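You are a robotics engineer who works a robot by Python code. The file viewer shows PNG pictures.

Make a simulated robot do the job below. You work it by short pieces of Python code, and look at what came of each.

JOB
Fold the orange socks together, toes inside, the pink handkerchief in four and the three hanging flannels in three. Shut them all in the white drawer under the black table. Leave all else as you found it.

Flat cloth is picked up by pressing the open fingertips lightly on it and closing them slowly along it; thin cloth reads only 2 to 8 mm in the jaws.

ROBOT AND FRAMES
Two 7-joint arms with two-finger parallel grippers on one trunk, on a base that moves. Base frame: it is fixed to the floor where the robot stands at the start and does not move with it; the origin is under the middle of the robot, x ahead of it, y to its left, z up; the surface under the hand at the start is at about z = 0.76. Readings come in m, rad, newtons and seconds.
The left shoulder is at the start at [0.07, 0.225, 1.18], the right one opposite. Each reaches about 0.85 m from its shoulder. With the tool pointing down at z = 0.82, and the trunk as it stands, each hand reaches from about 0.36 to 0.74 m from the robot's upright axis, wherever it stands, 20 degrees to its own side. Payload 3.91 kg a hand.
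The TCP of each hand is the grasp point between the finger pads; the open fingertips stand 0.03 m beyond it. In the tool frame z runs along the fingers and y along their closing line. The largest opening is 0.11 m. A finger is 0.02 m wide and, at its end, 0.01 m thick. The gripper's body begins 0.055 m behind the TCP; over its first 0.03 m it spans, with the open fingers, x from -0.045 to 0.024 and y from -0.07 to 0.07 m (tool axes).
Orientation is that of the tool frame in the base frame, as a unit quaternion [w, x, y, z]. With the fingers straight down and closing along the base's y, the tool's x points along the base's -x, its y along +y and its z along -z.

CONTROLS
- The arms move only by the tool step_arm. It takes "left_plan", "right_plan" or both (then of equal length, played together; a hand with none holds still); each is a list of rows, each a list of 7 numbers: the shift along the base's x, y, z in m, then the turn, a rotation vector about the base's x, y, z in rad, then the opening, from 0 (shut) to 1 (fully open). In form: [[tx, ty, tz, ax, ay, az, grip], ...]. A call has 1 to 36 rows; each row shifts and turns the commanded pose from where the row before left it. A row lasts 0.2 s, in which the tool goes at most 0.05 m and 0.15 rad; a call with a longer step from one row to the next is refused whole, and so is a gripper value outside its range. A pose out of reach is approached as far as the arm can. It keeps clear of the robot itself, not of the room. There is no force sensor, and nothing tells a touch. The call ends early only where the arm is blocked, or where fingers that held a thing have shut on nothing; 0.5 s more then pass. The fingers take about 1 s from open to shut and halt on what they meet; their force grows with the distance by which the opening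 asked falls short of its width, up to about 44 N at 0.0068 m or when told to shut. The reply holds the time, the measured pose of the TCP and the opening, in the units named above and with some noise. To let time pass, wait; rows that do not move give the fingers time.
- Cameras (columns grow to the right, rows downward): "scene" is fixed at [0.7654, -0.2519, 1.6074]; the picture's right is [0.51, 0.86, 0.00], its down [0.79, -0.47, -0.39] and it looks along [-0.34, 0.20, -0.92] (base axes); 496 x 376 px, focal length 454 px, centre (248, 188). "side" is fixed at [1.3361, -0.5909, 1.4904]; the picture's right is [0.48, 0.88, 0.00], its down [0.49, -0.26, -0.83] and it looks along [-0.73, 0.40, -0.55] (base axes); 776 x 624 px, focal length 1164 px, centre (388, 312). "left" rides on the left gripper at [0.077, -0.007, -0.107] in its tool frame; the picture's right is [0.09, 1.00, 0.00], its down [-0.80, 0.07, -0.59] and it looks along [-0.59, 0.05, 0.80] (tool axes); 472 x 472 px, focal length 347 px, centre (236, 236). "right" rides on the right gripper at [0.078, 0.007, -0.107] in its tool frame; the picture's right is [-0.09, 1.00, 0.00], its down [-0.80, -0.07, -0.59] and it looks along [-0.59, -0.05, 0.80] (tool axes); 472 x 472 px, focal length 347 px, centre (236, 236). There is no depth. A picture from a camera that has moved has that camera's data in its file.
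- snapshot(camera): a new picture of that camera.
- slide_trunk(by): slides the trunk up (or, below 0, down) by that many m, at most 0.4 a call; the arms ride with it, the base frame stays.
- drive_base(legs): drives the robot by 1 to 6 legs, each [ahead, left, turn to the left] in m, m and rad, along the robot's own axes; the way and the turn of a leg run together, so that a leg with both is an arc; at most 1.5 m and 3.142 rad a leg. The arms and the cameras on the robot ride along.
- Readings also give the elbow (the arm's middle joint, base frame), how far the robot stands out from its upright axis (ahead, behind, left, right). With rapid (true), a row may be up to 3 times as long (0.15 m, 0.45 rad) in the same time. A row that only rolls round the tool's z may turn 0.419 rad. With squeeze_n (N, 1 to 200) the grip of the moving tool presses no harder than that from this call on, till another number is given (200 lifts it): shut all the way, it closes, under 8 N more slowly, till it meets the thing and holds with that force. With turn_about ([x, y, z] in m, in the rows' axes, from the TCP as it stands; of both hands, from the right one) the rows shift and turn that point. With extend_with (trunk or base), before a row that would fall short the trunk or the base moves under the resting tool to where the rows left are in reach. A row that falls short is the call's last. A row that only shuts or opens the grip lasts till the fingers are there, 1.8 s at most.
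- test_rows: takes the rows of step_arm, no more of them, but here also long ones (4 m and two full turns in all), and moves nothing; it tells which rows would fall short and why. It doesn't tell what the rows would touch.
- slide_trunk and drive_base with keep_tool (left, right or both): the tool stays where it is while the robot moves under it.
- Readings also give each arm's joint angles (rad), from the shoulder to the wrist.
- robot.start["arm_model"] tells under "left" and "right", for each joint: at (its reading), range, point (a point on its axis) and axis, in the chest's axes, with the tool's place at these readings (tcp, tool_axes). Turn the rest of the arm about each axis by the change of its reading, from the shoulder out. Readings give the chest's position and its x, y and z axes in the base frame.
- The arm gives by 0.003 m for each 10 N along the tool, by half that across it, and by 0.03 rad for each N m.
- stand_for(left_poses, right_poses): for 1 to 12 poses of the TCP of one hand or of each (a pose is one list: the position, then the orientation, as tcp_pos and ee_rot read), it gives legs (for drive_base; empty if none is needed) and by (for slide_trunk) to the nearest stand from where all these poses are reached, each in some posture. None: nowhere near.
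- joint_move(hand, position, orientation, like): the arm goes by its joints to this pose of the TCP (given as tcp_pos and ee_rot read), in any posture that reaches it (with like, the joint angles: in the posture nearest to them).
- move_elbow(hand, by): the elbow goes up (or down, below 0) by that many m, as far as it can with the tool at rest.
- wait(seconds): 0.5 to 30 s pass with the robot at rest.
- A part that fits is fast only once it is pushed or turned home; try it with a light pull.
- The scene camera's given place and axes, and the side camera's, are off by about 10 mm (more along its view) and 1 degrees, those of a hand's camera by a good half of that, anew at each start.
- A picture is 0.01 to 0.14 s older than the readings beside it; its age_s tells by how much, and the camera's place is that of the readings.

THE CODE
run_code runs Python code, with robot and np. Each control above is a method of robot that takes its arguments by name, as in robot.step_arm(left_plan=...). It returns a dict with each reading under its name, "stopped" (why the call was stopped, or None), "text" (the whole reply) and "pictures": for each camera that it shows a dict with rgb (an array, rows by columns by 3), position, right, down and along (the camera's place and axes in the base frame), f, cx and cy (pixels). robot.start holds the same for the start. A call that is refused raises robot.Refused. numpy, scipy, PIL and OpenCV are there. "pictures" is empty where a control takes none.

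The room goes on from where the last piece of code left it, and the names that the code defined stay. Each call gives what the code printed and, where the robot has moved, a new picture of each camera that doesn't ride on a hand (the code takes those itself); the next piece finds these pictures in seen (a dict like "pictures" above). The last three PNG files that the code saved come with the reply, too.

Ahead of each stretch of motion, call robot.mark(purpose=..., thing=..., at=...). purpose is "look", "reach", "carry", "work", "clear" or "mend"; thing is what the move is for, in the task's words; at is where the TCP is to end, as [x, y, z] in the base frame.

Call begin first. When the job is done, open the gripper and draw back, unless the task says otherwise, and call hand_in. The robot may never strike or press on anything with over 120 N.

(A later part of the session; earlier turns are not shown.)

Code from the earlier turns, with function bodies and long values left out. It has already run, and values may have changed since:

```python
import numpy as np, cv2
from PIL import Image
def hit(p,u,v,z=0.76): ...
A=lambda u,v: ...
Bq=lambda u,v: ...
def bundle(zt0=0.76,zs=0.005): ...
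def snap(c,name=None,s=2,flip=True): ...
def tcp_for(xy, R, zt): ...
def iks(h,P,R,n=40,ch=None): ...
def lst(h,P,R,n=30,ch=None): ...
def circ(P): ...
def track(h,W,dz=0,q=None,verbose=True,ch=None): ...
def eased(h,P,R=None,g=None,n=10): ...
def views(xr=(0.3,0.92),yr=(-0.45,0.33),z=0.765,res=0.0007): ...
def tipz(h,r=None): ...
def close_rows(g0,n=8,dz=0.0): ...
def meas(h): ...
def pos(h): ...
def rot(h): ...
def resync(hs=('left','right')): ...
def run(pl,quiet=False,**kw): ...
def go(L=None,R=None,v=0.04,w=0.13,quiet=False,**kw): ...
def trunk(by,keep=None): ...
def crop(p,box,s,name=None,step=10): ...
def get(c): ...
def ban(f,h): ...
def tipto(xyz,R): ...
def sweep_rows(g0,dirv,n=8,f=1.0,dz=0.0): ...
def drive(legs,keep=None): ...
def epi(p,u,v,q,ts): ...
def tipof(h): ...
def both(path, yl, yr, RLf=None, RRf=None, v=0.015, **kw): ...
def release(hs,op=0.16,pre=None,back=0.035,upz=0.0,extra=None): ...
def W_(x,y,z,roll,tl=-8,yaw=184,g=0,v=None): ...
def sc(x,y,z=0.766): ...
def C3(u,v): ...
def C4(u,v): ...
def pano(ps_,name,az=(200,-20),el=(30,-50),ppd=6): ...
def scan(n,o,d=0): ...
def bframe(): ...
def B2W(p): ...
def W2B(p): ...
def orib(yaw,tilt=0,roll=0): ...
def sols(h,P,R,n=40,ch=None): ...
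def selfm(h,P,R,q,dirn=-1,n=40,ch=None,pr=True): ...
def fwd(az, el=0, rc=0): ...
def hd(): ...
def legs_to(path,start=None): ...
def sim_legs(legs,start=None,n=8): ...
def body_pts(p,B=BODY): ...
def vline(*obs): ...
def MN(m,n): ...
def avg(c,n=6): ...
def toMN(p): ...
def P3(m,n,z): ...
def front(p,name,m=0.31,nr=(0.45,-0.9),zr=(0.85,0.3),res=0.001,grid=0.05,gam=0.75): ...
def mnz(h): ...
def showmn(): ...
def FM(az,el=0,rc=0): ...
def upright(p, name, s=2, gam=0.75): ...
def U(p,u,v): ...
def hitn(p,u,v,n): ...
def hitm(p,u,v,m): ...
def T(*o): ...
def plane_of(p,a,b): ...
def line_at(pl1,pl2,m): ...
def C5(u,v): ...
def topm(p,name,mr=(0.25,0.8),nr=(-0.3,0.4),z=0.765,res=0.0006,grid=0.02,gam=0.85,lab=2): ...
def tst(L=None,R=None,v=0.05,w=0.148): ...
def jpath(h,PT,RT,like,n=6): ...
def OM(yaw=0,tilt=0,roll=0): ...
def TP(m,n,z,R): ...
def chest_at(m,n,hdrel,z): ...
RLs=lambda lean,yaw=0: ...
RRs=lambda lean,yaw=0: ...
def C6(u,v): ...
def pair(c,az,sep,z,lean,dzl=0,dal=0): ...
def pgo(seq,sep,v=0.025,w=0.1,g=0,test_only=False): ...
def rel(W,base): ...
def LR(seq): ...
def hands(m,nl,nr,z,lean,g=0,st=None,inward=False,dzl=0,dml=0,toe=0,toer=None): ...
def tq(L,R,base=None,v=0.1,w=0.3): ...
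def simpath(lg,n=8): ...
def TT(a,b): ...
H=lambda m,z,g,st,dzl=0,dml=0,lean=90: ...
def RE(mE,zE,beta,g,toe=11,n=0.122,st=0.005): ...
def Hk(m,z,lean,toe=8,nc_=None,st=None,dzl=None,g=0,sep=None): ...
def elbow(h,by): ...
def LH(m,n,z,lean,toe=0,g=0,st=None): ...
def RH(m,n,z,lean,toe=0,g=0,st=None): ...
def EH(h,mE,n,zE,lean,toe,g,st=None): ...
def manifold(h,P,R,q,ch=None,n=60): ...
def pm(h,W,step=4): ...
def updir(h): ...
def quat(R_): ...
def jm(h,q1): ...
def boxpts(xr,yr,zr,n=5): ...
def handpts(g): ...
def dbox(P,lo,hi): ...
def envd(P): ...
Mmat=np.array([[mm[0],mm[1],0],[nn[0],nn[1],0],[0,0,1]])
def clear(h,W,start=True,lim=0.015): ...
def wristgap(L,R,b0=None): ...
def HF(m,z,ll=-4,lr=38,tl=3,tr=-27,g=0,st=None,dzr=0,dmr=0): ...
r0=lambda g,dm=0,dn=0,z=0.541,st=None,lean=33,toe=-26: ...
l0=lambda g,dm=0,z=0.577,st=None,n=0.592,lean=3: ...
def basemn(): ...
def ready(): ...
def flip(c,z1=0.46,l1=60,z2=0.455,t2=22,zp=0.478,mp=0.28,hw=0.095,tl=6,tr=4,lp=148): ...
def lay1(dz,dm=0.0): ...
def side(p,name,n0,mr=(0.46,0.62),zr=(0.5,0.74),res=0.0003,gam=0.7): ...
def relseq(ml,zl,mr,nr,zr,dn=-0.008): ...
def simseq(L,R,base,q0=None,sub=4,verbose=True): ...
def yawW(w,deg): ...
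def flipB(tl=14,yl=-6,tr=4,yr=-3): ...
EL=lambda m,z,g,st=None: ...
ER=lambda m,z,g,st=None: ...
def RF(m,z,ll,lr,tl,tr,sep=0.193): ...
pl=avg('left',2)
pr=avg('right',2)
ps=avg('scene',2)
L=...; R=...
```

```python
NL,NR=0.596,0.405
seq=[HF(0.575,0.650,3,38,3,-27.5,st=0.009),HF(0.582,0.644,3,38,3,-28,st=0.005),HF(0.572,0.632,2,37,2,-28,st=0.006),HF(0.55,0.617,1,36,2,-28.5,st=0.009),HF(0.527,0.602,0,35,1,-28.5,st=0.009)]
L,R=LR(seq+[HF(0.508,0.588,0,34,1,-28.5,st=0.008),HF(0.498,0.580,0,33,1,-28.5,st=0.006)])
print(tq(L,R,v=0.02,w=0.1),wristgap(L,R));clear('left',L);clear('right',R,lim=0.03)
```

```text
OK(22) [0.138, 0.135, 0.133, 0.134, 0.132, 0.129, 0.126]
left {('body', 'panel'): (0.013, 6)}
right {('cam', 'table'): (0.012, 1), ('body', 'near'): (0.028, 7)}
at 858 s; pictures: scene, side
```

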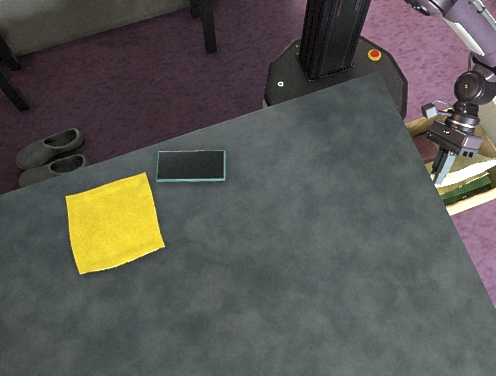

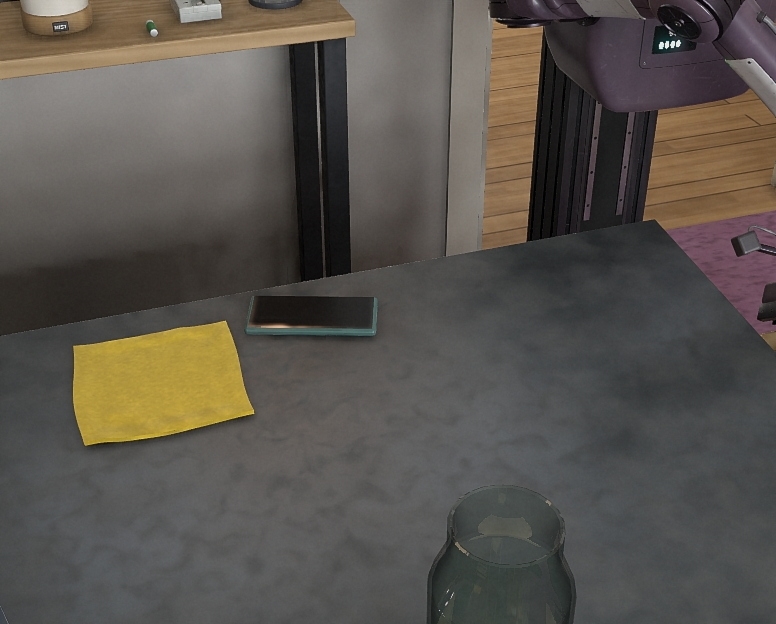

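```python
seq=[HF(0.575,0.650,3,38,3,-27.5,st=0.009),HF(0.582,0.644,2,38,3,-28,st=0.005),HF(0.572,0.632,1,37,2,-28,st=0.006),HF(0.55,0.617,-1,36,2,-28,st=0.009),HF(0.527,0.602,-2,36,1.5,-28,st=0.009)]
L,R=LR(seq+[HF(0.508,0.588,-3,35,1.5,-28,st=0.008),HF(0.498,0.580,-3,35,1.5,-28,st=0.006)])
print(tq(L,R,v=0.02,w=0.1),wristgap(L,R));clear('left',L);clear('right',R,lim=0.03)
L,R=LR(seq)
robot.mark(purpose='work',thing='beige flannel',at=[float(x) for x in P3(0.498,0.596,0.61)])
r=go(L=L,R=R,v=0.02,w=0.1);showmn()
pl=avg('left',2);pr=avg('right',2);upright(pl,'a.png',gam=0.8);upright(pr,'b.png')
ps=avg('scene',2);side(ps,'c.png',0.612,mr=(0.44,0.62))
```

```text
OK(22) [0.138, 0.138, 0.136, 0.14, 0.143, 0.143, 0.142]
left {('body', 'panel'): (0.012, 6), ('finger', 'front'): (0.015, 7)}
right {('cam', 'table'): (0.011, 5), ('body', 'near'): (0.025, 7)}
left lag mm [ 0.2  0.8 -0.6] tipz 0.6007
right lag mm [ 0.6  0.8 -0.3] tipz 0.5908
left [0.6195 0.5022 0.6314] yaw/tilt/roll [-99.5   1.7  -2.2] open 0.003 J [ 1.68  0.3  -2.16  1.36 -1.03  0.26  1.09] elb [0.484, 0.721, 1.034]
right [0.5742 0.3297 0.6231] yaw/tilt/roll [ 63.  -22.6 -39.7] open 0.0042 J [ 1.64 -0.21 -2.36  1.41 -1.37 -0.35  1.88] elb [0.409, 0.281, 1.017]
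base [0.081, 0.4897, -0.166] chest z 1.0116 t 862.0 stopped None
base mn [-0.001  0.496] hd rel -0.0 L [0.528 0.598 0.631] elb [0.358 0.791 1.034] R [0.512 0.42  0.623] elb [0.357 0.345 1.017]
at 862 s; pictures: scene, side, a.png, b.png, c.png
```

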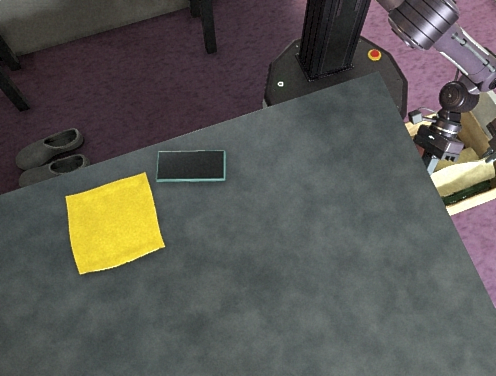

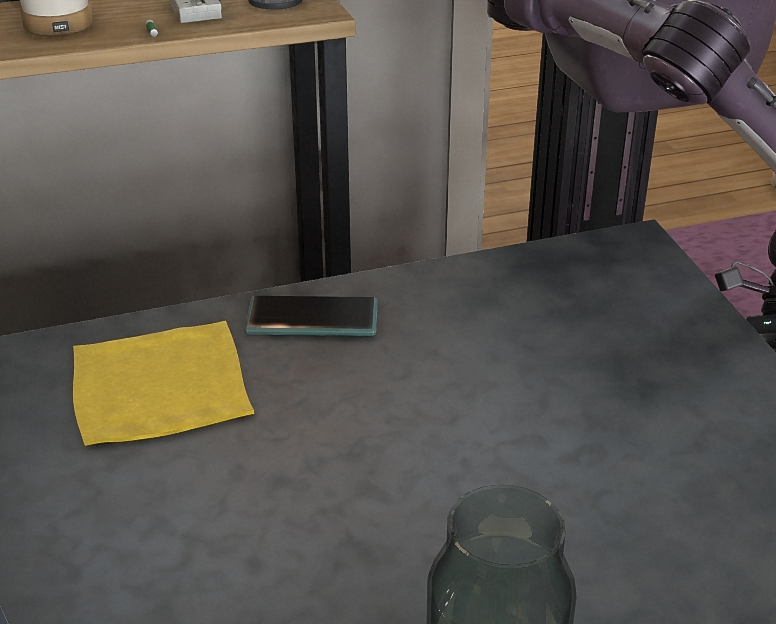

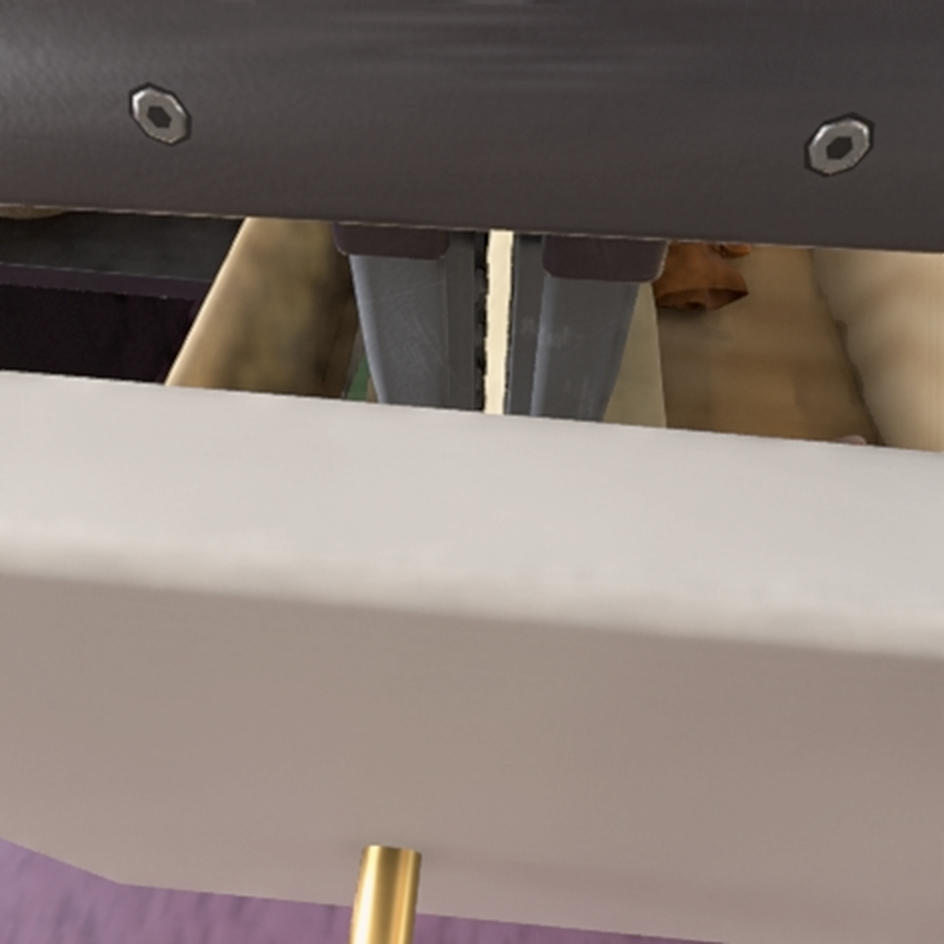

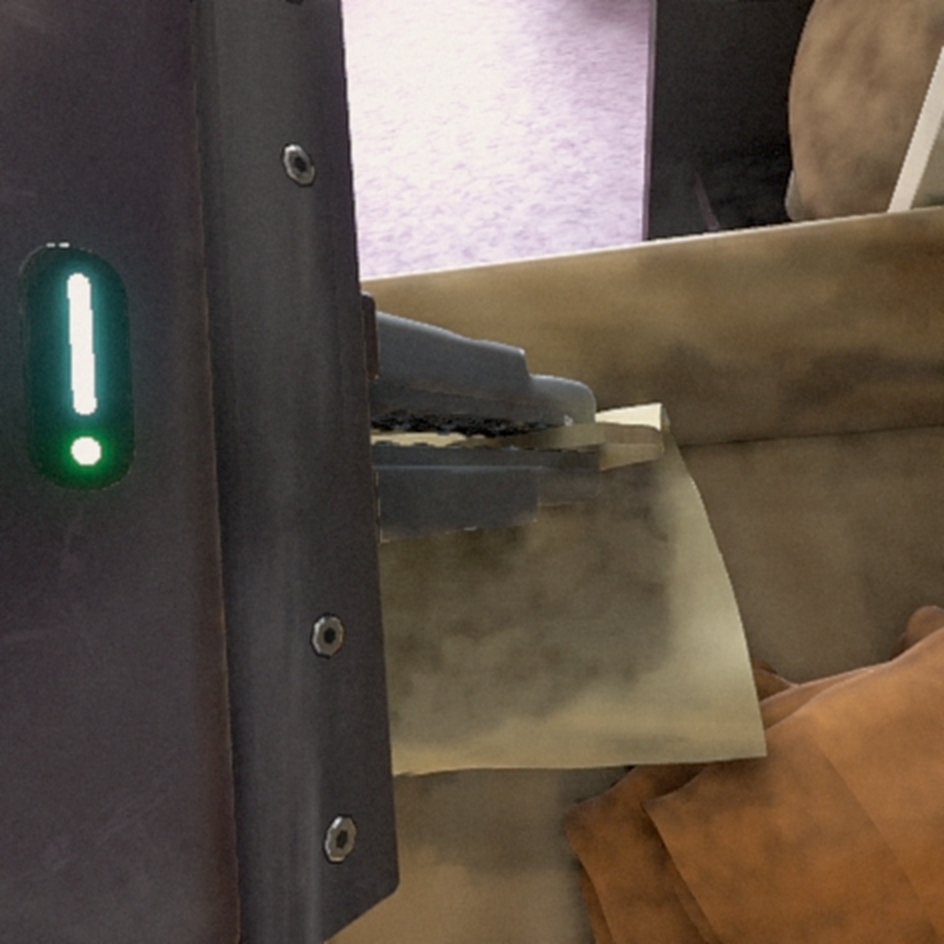

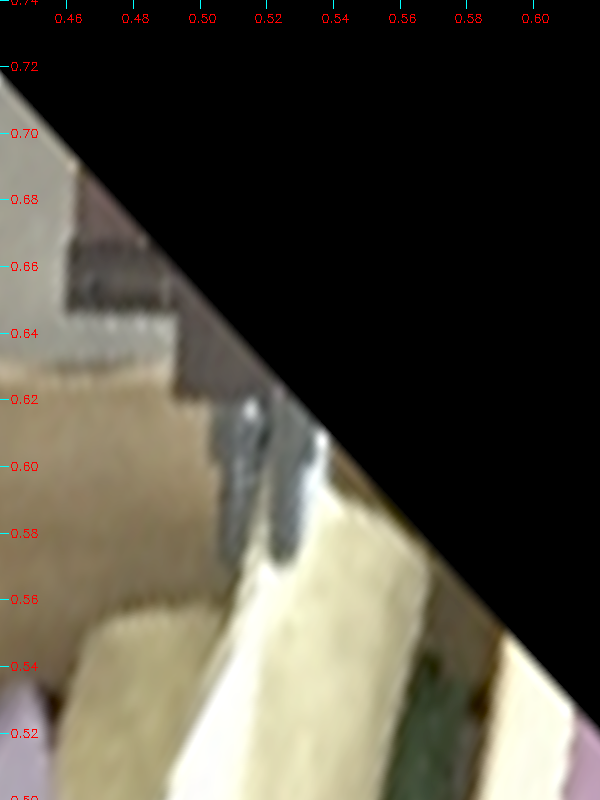

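```python
ml,zl,mr,nr,zr=0.501,0.580,0.500,0.405,0.578
l0=lambda g,dm=0,z=zl,st=None,n=0.594,lean=-3: LH(ml+dm,n,z,lean,1.5,g,st)
r0=lambda g,dm=0,dn=0,dz=0,st=None,lean=35,toe=-28: RH(mr+dm,nr+dn,zr+dz,lean,toe,g,st)
La=[l0(0,0.009,0.589,0.008,0.595),l0(0,0,zl,0.006)];Ra=[r0(0,0.009,0,0.009,0.008),r0(0,0,0,0,0.006)]
Lb=[l0(0.15)]*3+[l0(0.16,-0.018,zl,0.007,lean=-4),l0(0.16,-0.022,zl+0.023,0.012,lean=-5),l0(0.2,0.0,0.66,0.02,0.597,lean=-4)]
Lb+=[l0(0.2,0.005,0.69,None,0.60,-2),l0(0.22,0.01,0.72,None,0.606,0),l0(0.24,0.01,0.74,None,0.61,0),l0(0.26,0.01,0.76,None,0.615,2),l0(0.3,0.005,0.78,None,0.62,4)]
Rb=[r0(0)]*3+[r0(0,-0.001,-0.001,-0.001),r0(0,-0.002,-0.002,-0.002),r0(0,-0.002,-0.004,-0.003,toe=-29.5)]
Rb+=[r0(0.13,-0.002,-0.004,-0.002,toe=-29.5)]*3+[r0(0.14,-0.016,0.004,0.007,0.007,toe=-28.5),r0(0.2,-0.02,0.036,0.05,0.015,29,-22)]
L,R=La+Lb,Ra+Rb
print(tq(L,R,v=0.025,w=0.06),wristgap(L,R));clear('left',L);clear('right',R,lim=0.03)
```

```text
OK(30) [0.145, 0.143, 0.143, 0.143, 0.143, 0.132, 0.131, 0.142, 0.143, 0.149, 0.155, 0.171, 0.155]
left {('body', 'panel'): (0.013, 1)}
right {('cam', 'table'): (0.01, 7), ('body', 'near'): (0.017, 13)}
at 862 s; pictures: scene, side
```

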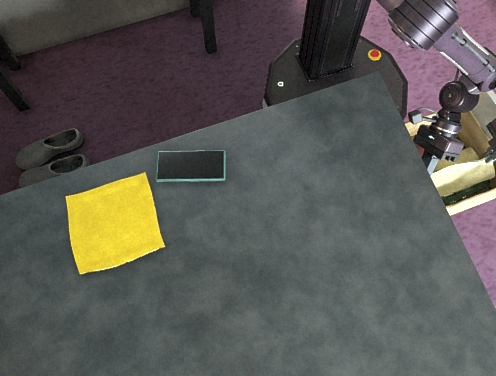

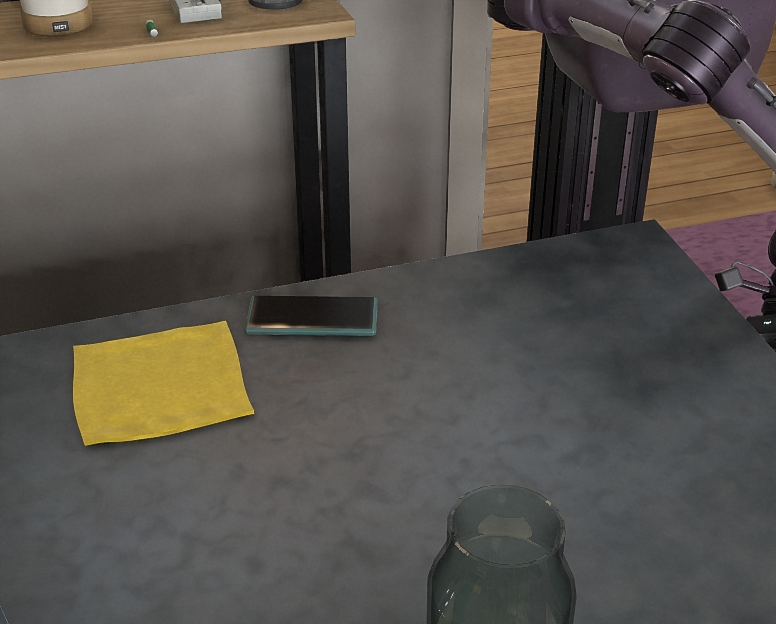

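```python
zl,zr=0.577,0.573
l0=lambda g,dm=0,z=zl,st=None,n=0.594,lean=-3: LH(ml+dm,n,z,lean,1.5,g,st)
La=[l0(0,0.009,0.588,0.008,0.595),l0(0,0,zl,0.006)];Ra=[r0(0,0.009,0,0.012,0.008),r0(0,0,0,0,0.006)]
clear('left',La);clear('right',Ra,lim=0.03)
r=go(L=La,R=Ra,v=0.02,w=0.1);showmn()
pr=avg('right',2);upright(pr,'b.png')
ps=avg('scene',2);side(ps,'c.png',0.612,mr=(0.44,0.62))
```

```text
left {('body', 'panel'): (0.013, 1), ('cam', 'panel'): (0.015, 2)}
right {('cam', 'table'): (0.011, 1), ('body', 'near'): (0.023, 2)}
left lag mm [-0.   0.5 -0.9] tipz 0.5752
right lag mm [0.2 0.5 0. ] tipz 0.5622
left [0.5938 0.5042 0.606 ] yaw/tilt/roll [-99.    1.5  -3.1] open 0.003 J [ 1.64  0.31 -2.16  1.41 -1.01  0.2   1.13] elb [0.484, 0.726, 1.0189]
right [0.5475 0.3338 0.5947] yaw/tilt/roll [ 63.6 -23.3 -38.4] open 0.0042 J [ 1.57 -0.22 -2.38  1.42 -1.38 -0.38  1.93] elb [0.408, 0.286, 0.997]
base [0.081, 0.4897, -0.166] chest z 1.0116 t 863.9 stopped None
base mn [-0.001  0.496] hd rel -0.0 L [0.502 0.595 0.606] elb [0.358 0.796 1.019] R [0.485 0.42  0.595] elb [0.355 0.349 0.997]
at 864 s; pictures: scene, side, b.png, c.png
```

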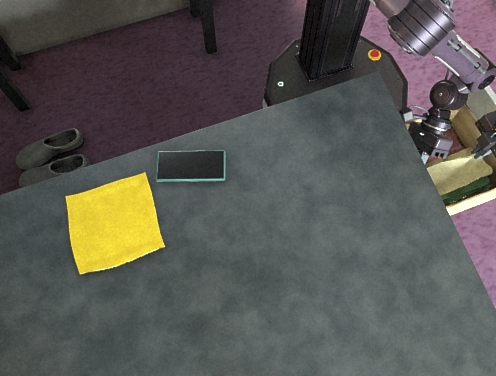

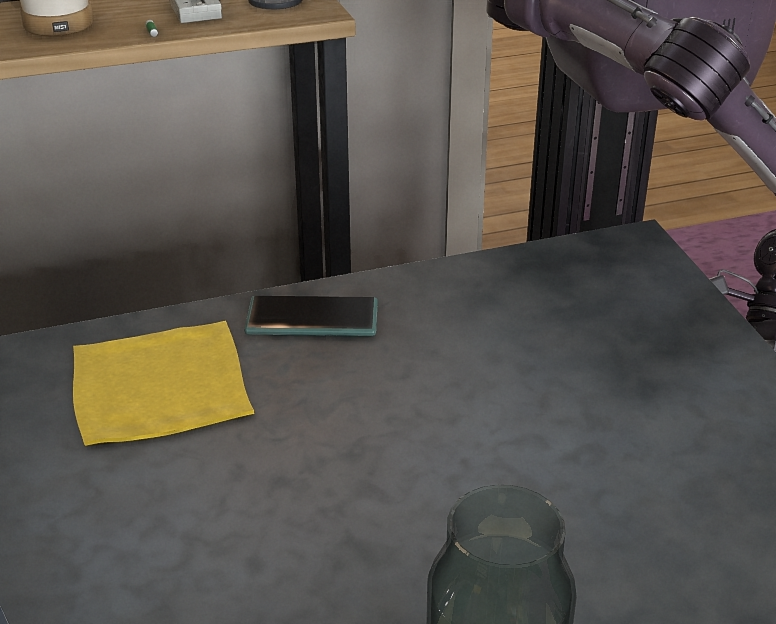

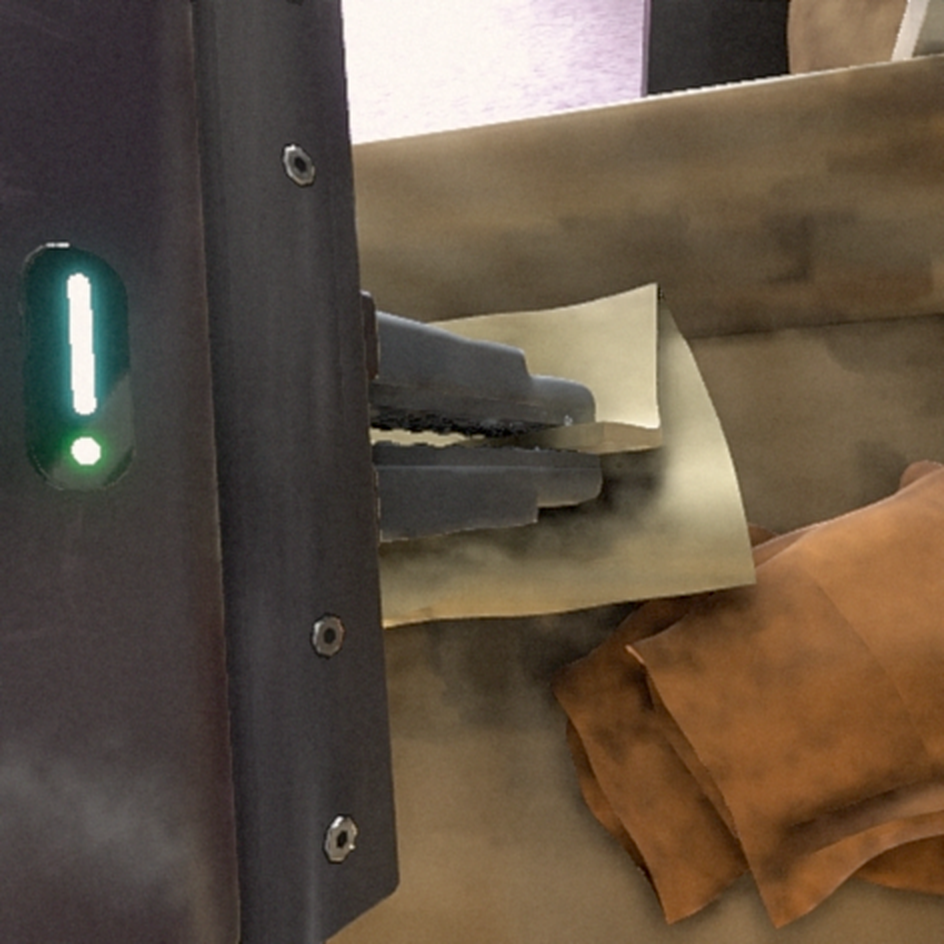

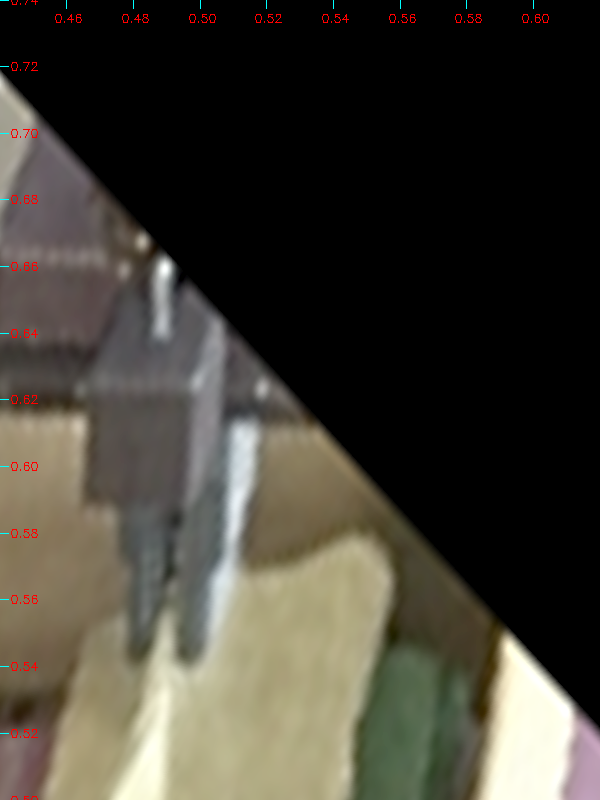

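```python
Lb=[l0(0.15)]*3+[l0(0.16,-0.018,zl,0.007,lean=-4),l0(0.16,-0.022,zl+0.023,0.012,lean=-4),l0(0.2,0.0,0.66,0.02,0.597,lean=-4)]
Lb+=[l0(0.2,0.005,0.69,None,0.60,-2),l0(0.22,0.01,0.72,None,0.606,0),l0(0.24,0.01,0.74,None,0.61,0),l0(0.26,0.01,0.76,None,0.615,2),l0(0.3,0.005,0.78,None,0.62,4)]
Rb=[r0(0)]*3+[r0(0,-0.002,-0.001,0),r0(0,-0.004,-0.002,0),r0(0,-0.004,-0.005,0,toe=-29.5)]
Rb+=[r0(0.13,-0.004,-0.005,0.001,toe=-29.5)]*3+[r0(0.14,-0.017,0.004,0.009,0.007,toe=-28.5),r0(0.2,-0.02,0.036,0.053,0.015,29,-22)]
L,R=Lb,Rb
print(tq(L,R,v=0.025,w=0.06),wristgap(L,R));clear('left',L);clear('right',R,lim=0.03)
robot.mark(purpose='clear',thing='beige flannel',at=[float(x) for x in L[-1][0]])
r=go(L=L,R=R,v=0.025,w=0.06);showmn()
pl=avg('left',3);pr=avg('right',3);upright(pl,'a.png');upright(pr,'b.png')
ps=avg('scene',2);side(ps,'c.png',0.612,mr=(0.44,0.62))
```

```text
OK(24) [0.143, 0.143, 0.143, 0.132, 0.129, 0.144, 0.144, 0.151, 0.157, 0.172, 0.155]
left {('cam', 'panel'): (0.014, 4), ('body', 'panel'): (0.014, 1)}
right {('cam', 'table'): (0.011, 5), ('body', 'near'): (0.014, 10)}
left lag mm [ 0.   0.5 -0.8] tipz 0.7772
right lag mm [ 0.6 -0.4 -0.5] tipz 0.612
left [0.5995 0.5296 0.8091] yaw/tilt/roll [-99.6   1.6   3.7] open 0.0331 J [ 2.06  0.52 -2.03  1.73 -1.25  0.34  1.18] elb [0.445, 0.791, 1.131]
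right [0.5354 0.3686 0.6498] yaw/tilt/roll [ 69.6 -19.5 -31.1] open 0.022 J [ 1.73 -0.15 -2.22  1.6  -1.38 -0.28  1.88] elb [0.408, 0.266, 1.045]
base [0.081, 0.4897, -0.166] chest z 1.0112 t 870.1 stopped None
base mn [-0.001  0.496] hd rel -0.0 L [0.504 0.621 0.809] elb [0.308 0.854 1.131] R [0.467 0.452 0.65 ] elb [0.359 0.33  1.045]
at 870 s; pictures: scene, side, a.png, b.png, c.png
```

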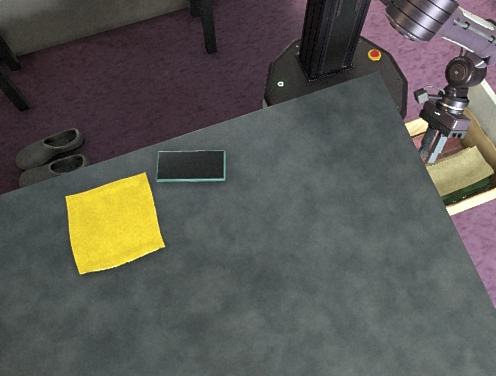

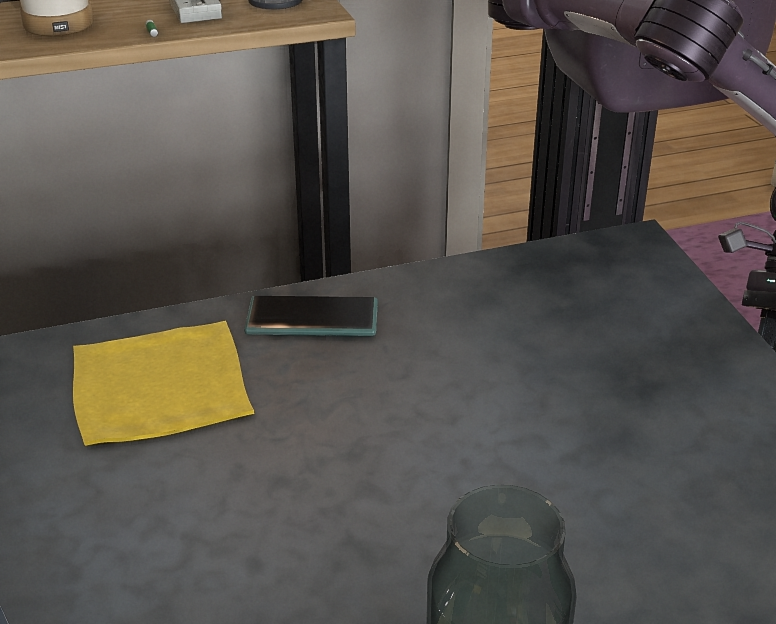

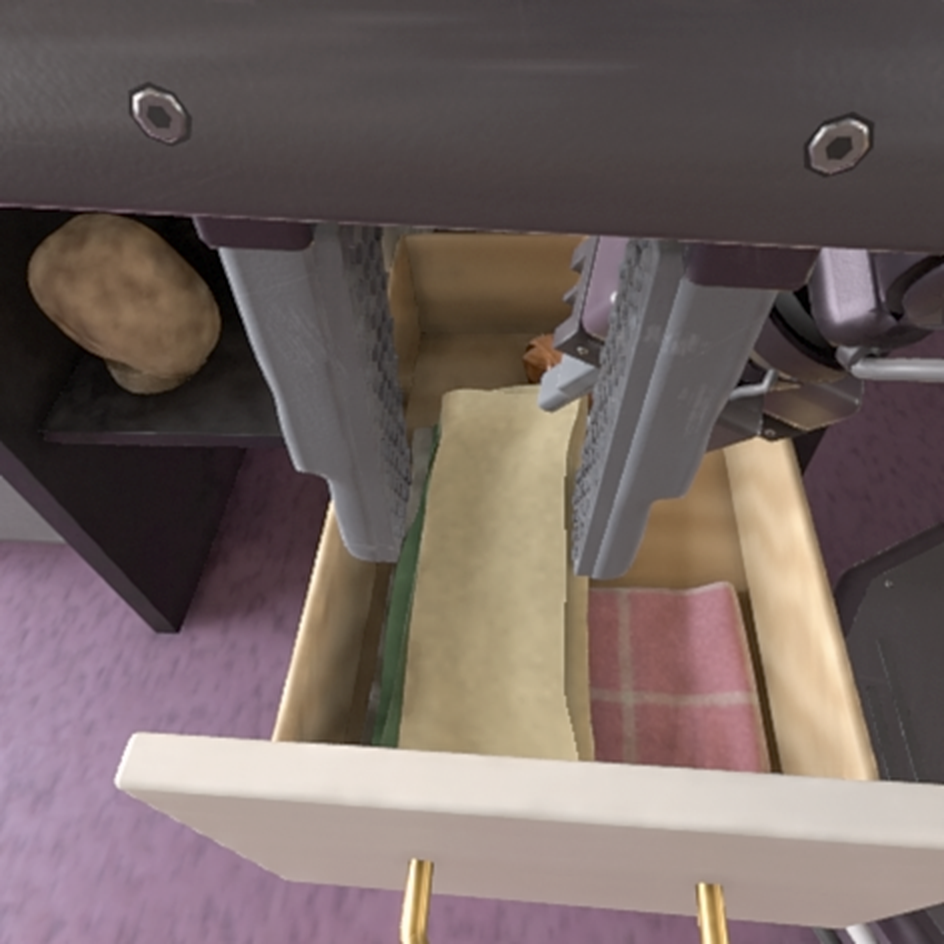

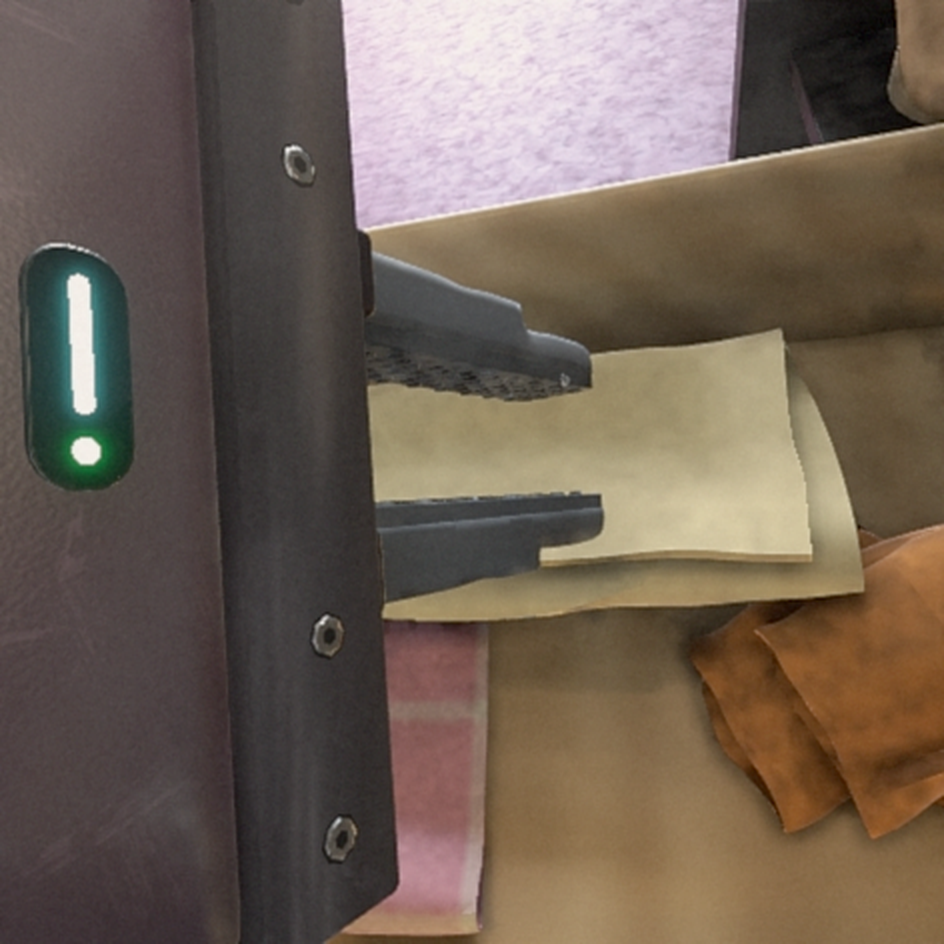

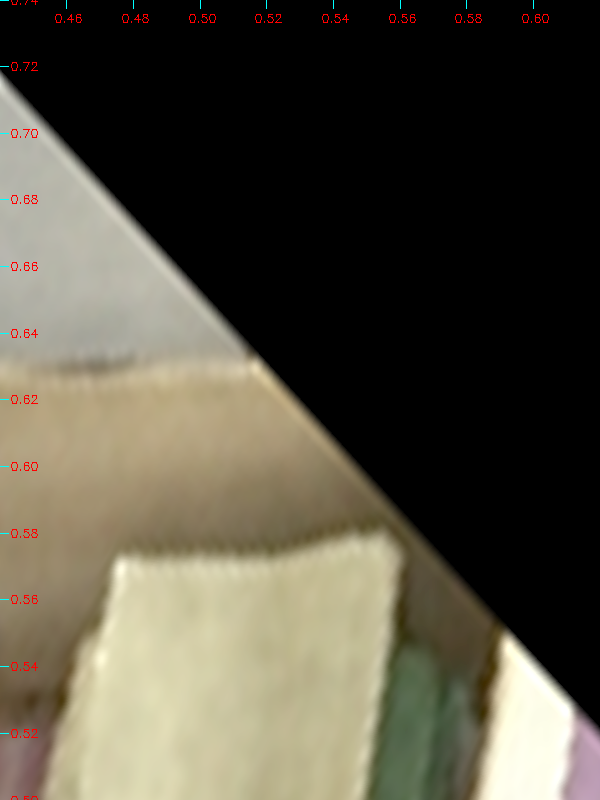

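```python
print('top fold corner',T(U(pl,443,393),U(pr,780,329)))
print('handle posts',toMN(hitn(*U(pl,421,863),0.65)),toMN(hitn(*U(pl,709,885),0.65)))
bm=basemn()
def pushpath(toe=72,yaw=15,zp=0.628):
    P=lambda n,st=None,g=0: yawW(LH(0.485,n,zp,0,toe,g,st),yaw)
    L=[LH(0.50,0.66,0.79,4,20,0.15),yawW(LH(0.49,0.72,0.72,0,55,0),yaw*0.6),P(0.685),P(0.655,0.015),P(0.50,0.02),P(0.33,0.02),P(0.311,0.005)]
    return L
for toe,yaw in ((72,0),(72,15),(72,30),(62,15),(80,20)):
    L=pushpath(toe,yaw);print(toe,yaw,tq(L,None,v=0.06,w=0.15))
    simseq(L,[],(bm[0],bm[1],bm[2],1.011),sub=4)
```

```text
top fold corner (array([0.567, 0.371, 0.559]), [[-0.3, -0.5], [-1.0, -0.6]])
handle posts [0.544 0.65  0.561] [0.427 0.65  0.572]
72 0 n=33 left : row 28, 29, 30, 31, 32, 33 (row 28: the arm would meet the other arm short by 0.02 m and 0.0 rad
  left [ 2.04  0.87 -2.02  1.8  -1.09  0.43  0.99] err 0.0000 0.000 marg 0.38 elb [0.252 0.941 1.098] wr [0.486 0.735 0.996]
  left [ 1.69  1.16 -2.08  1.56 -0.64  0.9   0.67] err 0.0000 0.000 marg 0.49 elb [0.201 0.991 1.018] wr [0.49  0.9   0.846]
  left [ 1.16  1.   -1.88  1.28 -0.19  1.11  0.74] err 0.0000 0.000 marg 0.68 elb [0.226 0.965 0.935] wr [0.485 0.894 0.696]
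  left [ 1.15  0.98 -1.86  1.33 -0.18  1.04  0.76] err 0.0000 0.000 marg 0.71 elb [0.23  0.96  0.931] wr [0.485 0.864 0.696]
  left [ 1.09  0.75 -1.78  1.43 -0.14  0.71  0.86] err 0.0000 0.000 marg 0.79 elb [0.27  0.913 0.9  ] wr [0.485 0.709 0.696]
  left [ 1.05  0.35 -1.73  1.26 -0.13  0.49  0.94] err 0.0000 0.000 marg 0.75 elb [0.314 0.807 0.866] wr [0.485 0.539 0.696]
  left [ 1.05  0.3  -1.73  1.23 -0.13  0.47  0.95] err 0.0000 0.000 marg 0.70 elb [0.317 0.791 0.863] wr [0.485 0.52  0.696]
72 15 n=34 left : row 28, 29, 30, 31, 32, 33, 34 (row 28: the arm would meet the other arm short by 0.019 m and 0.0 rad
  left [ 2.04  0.87 -2.02  1.8  -1.09  0.43  0.99] err 0.0000 0.000 marg 0.38 elb [0.252 0.941 1.098] wr [0.486 0.735 0.996]
  left [ 1.69  1.27 -2.07  1.69 -0.54  0.76  0.83] err 0.0000 0.000 marg 0.50 elb [0.171 1.004 1.014] wr [0.462 0.898 0.846]
  left [ 1.13  1.14 -1.96  1.5   0.15  0.82  0.99] err 0.0000 0.000 marg 0.61 elb [0.19  0.987 0.944] wr [0.431 0.887 0.696]
  left [ 1.13  1.11 -1.95  1.55  0.15  0.75  0.99] err 0.0000 0.000 marg 0.61 elb [0.198 0.982 0.94 ] wr [0.431 0.857 0.696]
  left [ 1.1   0.84 -1.91  1.63  0.15  0.4   1.02] err 0.0000 0.000 marg 0.66 elb [0.253 0.933 0.908] wr [0.431 0.702 0.696]
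  left [ 1.04  0.41 -1.84  1.46  0.12  0.14  1.07] err 0.0000 0.000 marg 0.73 elb [0.307 0.825 0.865] wr [0.431 0.532 0.696]
  left [ 1.04  0.36 -1.83  1.42  0.12  0.12  1.08] err 0.0000 0.000 marg 0.73 elb [0.31  0.809 0.861] wr [0.431 0.513 0.696]
72 30 n=34 left : row 27, 28, 29, 30, 31, 32, 33, 34 (row 27: the arm would meet the other arm short by 0.015 m and 0.0 rad
  left [ 2.04  0.87 -2.02  1.8  -1.09  0.43  0.99] err 0.0000 0.000 marg 0.38 elb [0.252 0.941 1.098] wr [0.486 0.735 0.996]
  left [ 1.69  1.36 -2.09  1.81 -0.45  0.6   0.96] err 0.0000 0.000 marg 0.48 elb [0.145 1.012 1.011] wr [0.434 0.891 0.846]
  left [ 1.17  1.21 -2.1   1.68  0.39  0.51  1.1 ] err 0.0000 0.000 marg 0.46 elb [0.173 0.997 0.954] wr [0.38  0.866 0.696]
  left [ 1.16  1.17 -2.1   1.72  0.38  0.43  1.09] err 0.0000 0.000 marg 0.47 elb [0.183 0.992 0.949] wr [0.38  0.836 0.696]
  left [ 1.1   0.85 -2.03  1.77  0.38  0.06  1.08] err 0.0000 0.000 marg 0.53 elb [0.25  0.936 0.908] wr [0.38  0.681 0.696]
  left [ 1.03  0.39 -1.93  1.57  0.34 -0.21  1.11] err 0.0000 0.000 marg 0.64 elb [0.305 0.82  0.859] wr [0.38  0.511 0.696]
  left [ 1.02  0.34 -1.92  1.53  0.33 -0.23  1.12] err 0.0000 0.000 marg 0.65 elb [0.308 0.804 0.855] wr [0.38  0.492 0.696]
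62 15 n=33 left : row 25, 26, 27, 28, 29, 30, 31, 32, 33 (row 25: the arm would meet the other arm short by 0.004 m and 0.0 rad
  left [ 2.04  0.87 -2.02  1.8  -1.09  0.43  0.99] err 0.0000 0.000 marg 0.38 elb [0.252 0.941 1.098] wr [0.486 0.735 0.996]
  left [ 1.69  1.27 -2.07  1.69 -0.54  0.76  0.83] err 0.0000 0.000 marg 0.50 elb [0.171 1.004 1.014] wr [0.462 0.898 0.846]
  left [ 1.32  1.17 -2.05  1.61 -0.08  0.67  0.93] err 0.0000 0.000 marg 0.52 elb [0.192 0.992 0.969] wr [0.435 0.873 0.731]
  left [ 1.31  1.13 -2.04  1.65 -0.06  0.6   0.95] err 0.0000 0.000 marg 0.53 elb [0.201 0.986 0.965] wr [0.435 0.843 0.731]
  left [ 1.24  0.84 -1.96  1.71 -0.02  0.26  1.06] err 0.0000 0.000 marg 0.60 elb [0.266 0.933 0.935] wr [0.435 0.688 0.731]
  left [ 1.17  0.39 -1.88  1.52 -0.05  0.01  1.18] err 0.0000 0.000 marg 0.69 elb [0.325 0.819 0.896] wr [0.435 0.518 0.731]
  left [ 1.17  0.33 -1.87  1.48 -0.06 -0.    1.19] err 0.0000 0.000 marg 0.70 elb [0.329 0.803 0.893] wr [0.435 0.499 0.731]
80 20 n=35 left : row 29, 30, 31, 32, 33, 34, 35 (row 29: the arm would meet the other arm short by 0.009 m and 0.0 rad
  left [ 2.04  0.87 -2.02  1.8  -1.09  0.43  0.99] err 0.0000 0.000 marg 0.38 elb [0.252 0.941 1.098] wr [0.486 0.735 0.996]
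  left [ 1.69  1.3  -2.08  1.73 -0.5   0.71  0.87] err 0.0000 0.000 marg 0.49 elb [0.162 1.007 1.013] wr [0.453 0.896 0.846]
  left [ 0.97  1.12 -1.9   1.46  0.43  0.83  1.12] err 0.0000 0.000 marg 0.67 elb [0.183 0.984 0.921] wr [0.411 0.888 0.666]
  left [ 0.98  1.09 -1.91  1.5   0.41  0.76  1.09] err 0.0000 0.000 marg 0.66 elb [0.191 0.979 0.918] wr [0.411 0.858 0.666]
  left [ 0.98  0.82 -1.89  1.59  0.36  0.42  1.03] err 0.0000 0.000 marg 0.67 elb [0.242 0.93  0.884] wr [0.411 0.703 0.666]
  left [ 0.93  0.4  -1.83  1.43  0.32  0.16  1.02] err 0.0000 0.000 marg 0.73 elb [0.29  0.822 0.839] wr [0.411 0.533 0.666]
  left [ 0.93  0.35 -1.82  1.39  0.32  0.14  1.03] err 0.0000 0.000 marg 0.74 elb [0.293 0.807 0.834] wr [0.411 0.514 0.666]
at 870 s; pictures: scene, side
```

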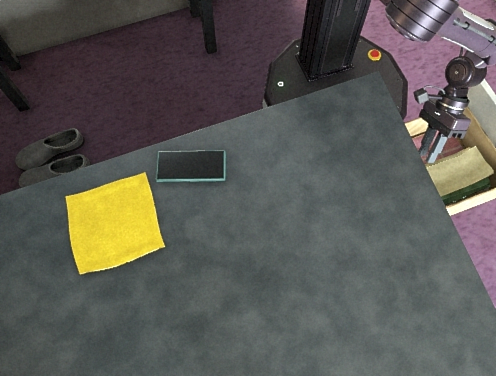

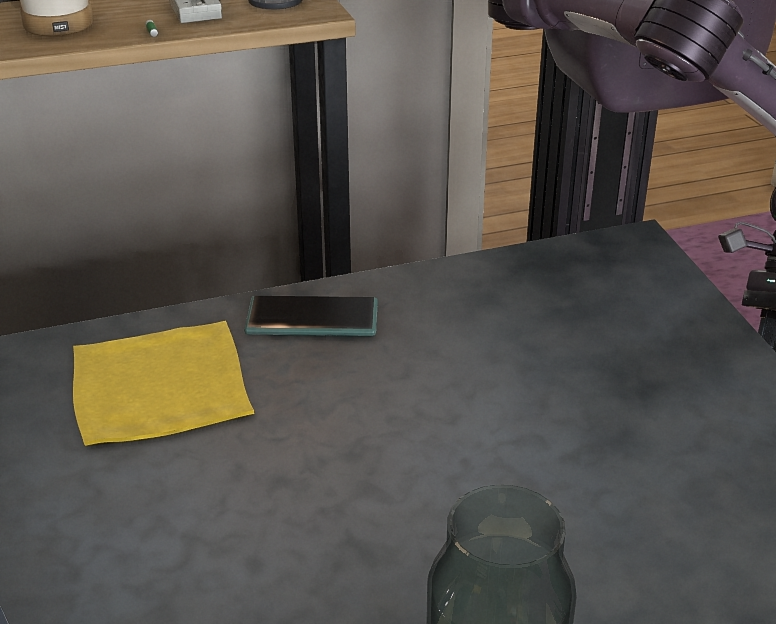

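```python
PP=lambda n,st=None,g=0,z=0.63: LH(0.485,n,z,0,72,g,st)
L=[LH(0.50,0.655,0.785,3,16,0.2),LH(0.49,0.705,0.735,0,45,0.05),PP(0.68)]
R=[RH(0.475,0.455,0.71,24,-11,0.4),RH(0.465,0.42,0.83,22,0,0.7),RH(0.44,0.27,0.90,20,4,1.0)]
print(tq(L,R,v=0.04,w=0.13),wristgap(L,R));clear('left',L,lim=0.03);clear('right',R,lim=0.03)
Lp=[PP(0.655,0.015),PP(0.50,0.02),PP(0.33,0.02),PP(0.311,0.005)]
print(tq(L+Lp,R+[R[-1]]*4,v=0.07,w=0.15),wristgap(L+Lp,R+[R[-1]]*4))
for k,X in handpts(0).items():
    P=(Lp[-1][0]+Lp[-1][1].apply(X))@Mmat.T;d=envd(P);print(k,{e:round(float(d[e].min()),3) for e in ('table','leg','cab')})
```

```text
OK(12) [0.214, 0.38, 0.616]
left {('tip', 'panel'): (0.027, 3)}
right {('cam', 'table'): (0.026, 1)}
OK(33) [0.214, 0.38, 0.616, 0.595, 0.477, 0.379, 0.371]
cam {'table': 0.136, 'leg': 0.143, 'cab': 0.135}
body {'table': 0.022, 'leg': 0.071, 'cab': 0.067}
wrist {'table': 0.067, 'leg': 0.12, 'cab': 0.118}
tip {'table': 0.072, 'leg': 0.128, 'cab': -0.003}
finger {'table': 0.056, 'leg': 0.119, 'cab': 0.015}
at 870 s; pictures: scene, side
```

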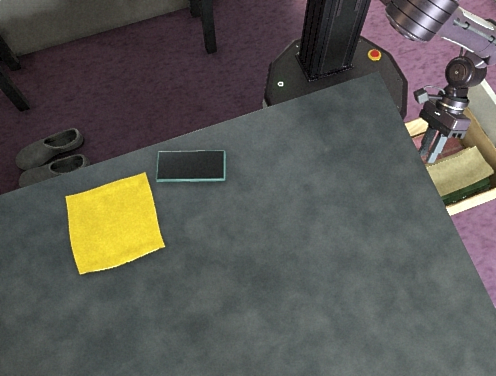

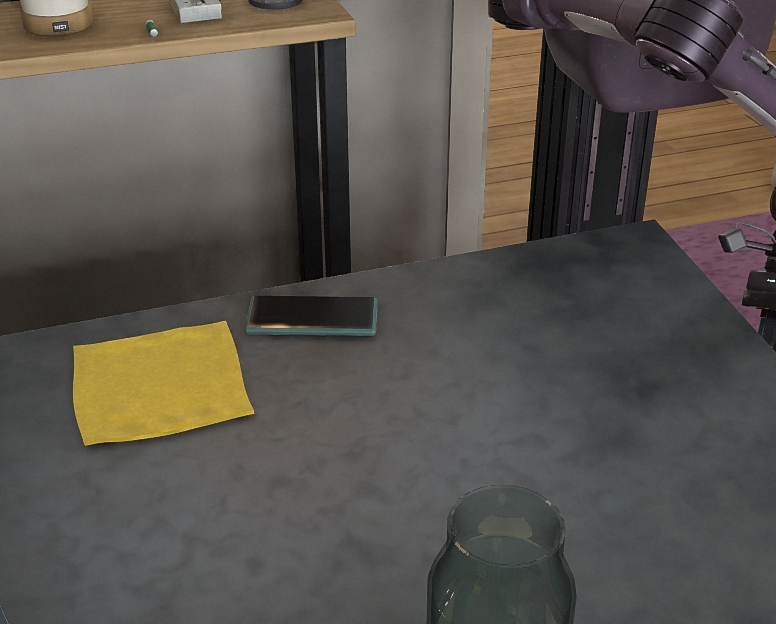

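```python
PP=lambda n,st=None,g=0,z=0.624: LH(0.485,n,z,0,76,g,st)
L=[LH(0.50,0.655,0.785,3,16,0.2),LH(0.49,0.705,0.735,0,45,0.05),PP(0.678)]
print(tq(L,R,v=0.04,w=0.13));clear('left',L,lim=0.03)
robot.mark(purpose='reach',thing='white drawer',at=[float(x) for x in L[-1][0]])
r=go(L=L,R=R,v=0.035,w=0.12);showmn()
pl=avg('left',3);pr=avg('right',3);upright(pl,'a.png');upright(pr,'b.png')
ps=avg('scene',2);Image.fromarray(ps['rgb'].astype(np.uint8)).crop((396,70,496,220)).resize((700,1050),Image.LANCZOS).save('c.png')
```

```text
OK(12)
left {('tip', 'panel'): (0.026, 3)}
left lag mm [-0.3 -0.1 -0.8] tipz 0.6135
right lag mm [ 0.7 -0.3 -0.2] tipz 0.8769
left [0.5948 0.6173 0.6305] yaw/tilt/roll [-99.1  75.9  -0.6] open 0.0 J [ 1.08  0.98 -1.83  1.25 -0.12  1.16  0.76] elb [0.381, 0.908, 0.922]
right [0.4688 0.193  0.9279] yaw/tilt/roll [ 81.8   3.4 -20.1] open 0.1098 J [ 2.54  1.05 -2.05  2.22 -1.39  0.3   1.13] elb [0.167, -0.009, 1.143]
base [0.081, 0.4898, -0.166] chest z 1.0118 t 873.3 stopped None
base mn [-0.001  0.496] hd rel -0.0 L [0.485 0.707 0.63 ] elb [0.226 0.958 0.922] R [0.431 0.268 0.928] elb [0.166 0.019 1.143]
at 873 s; pictures: scene, side, a.png, b.png, c.png
```

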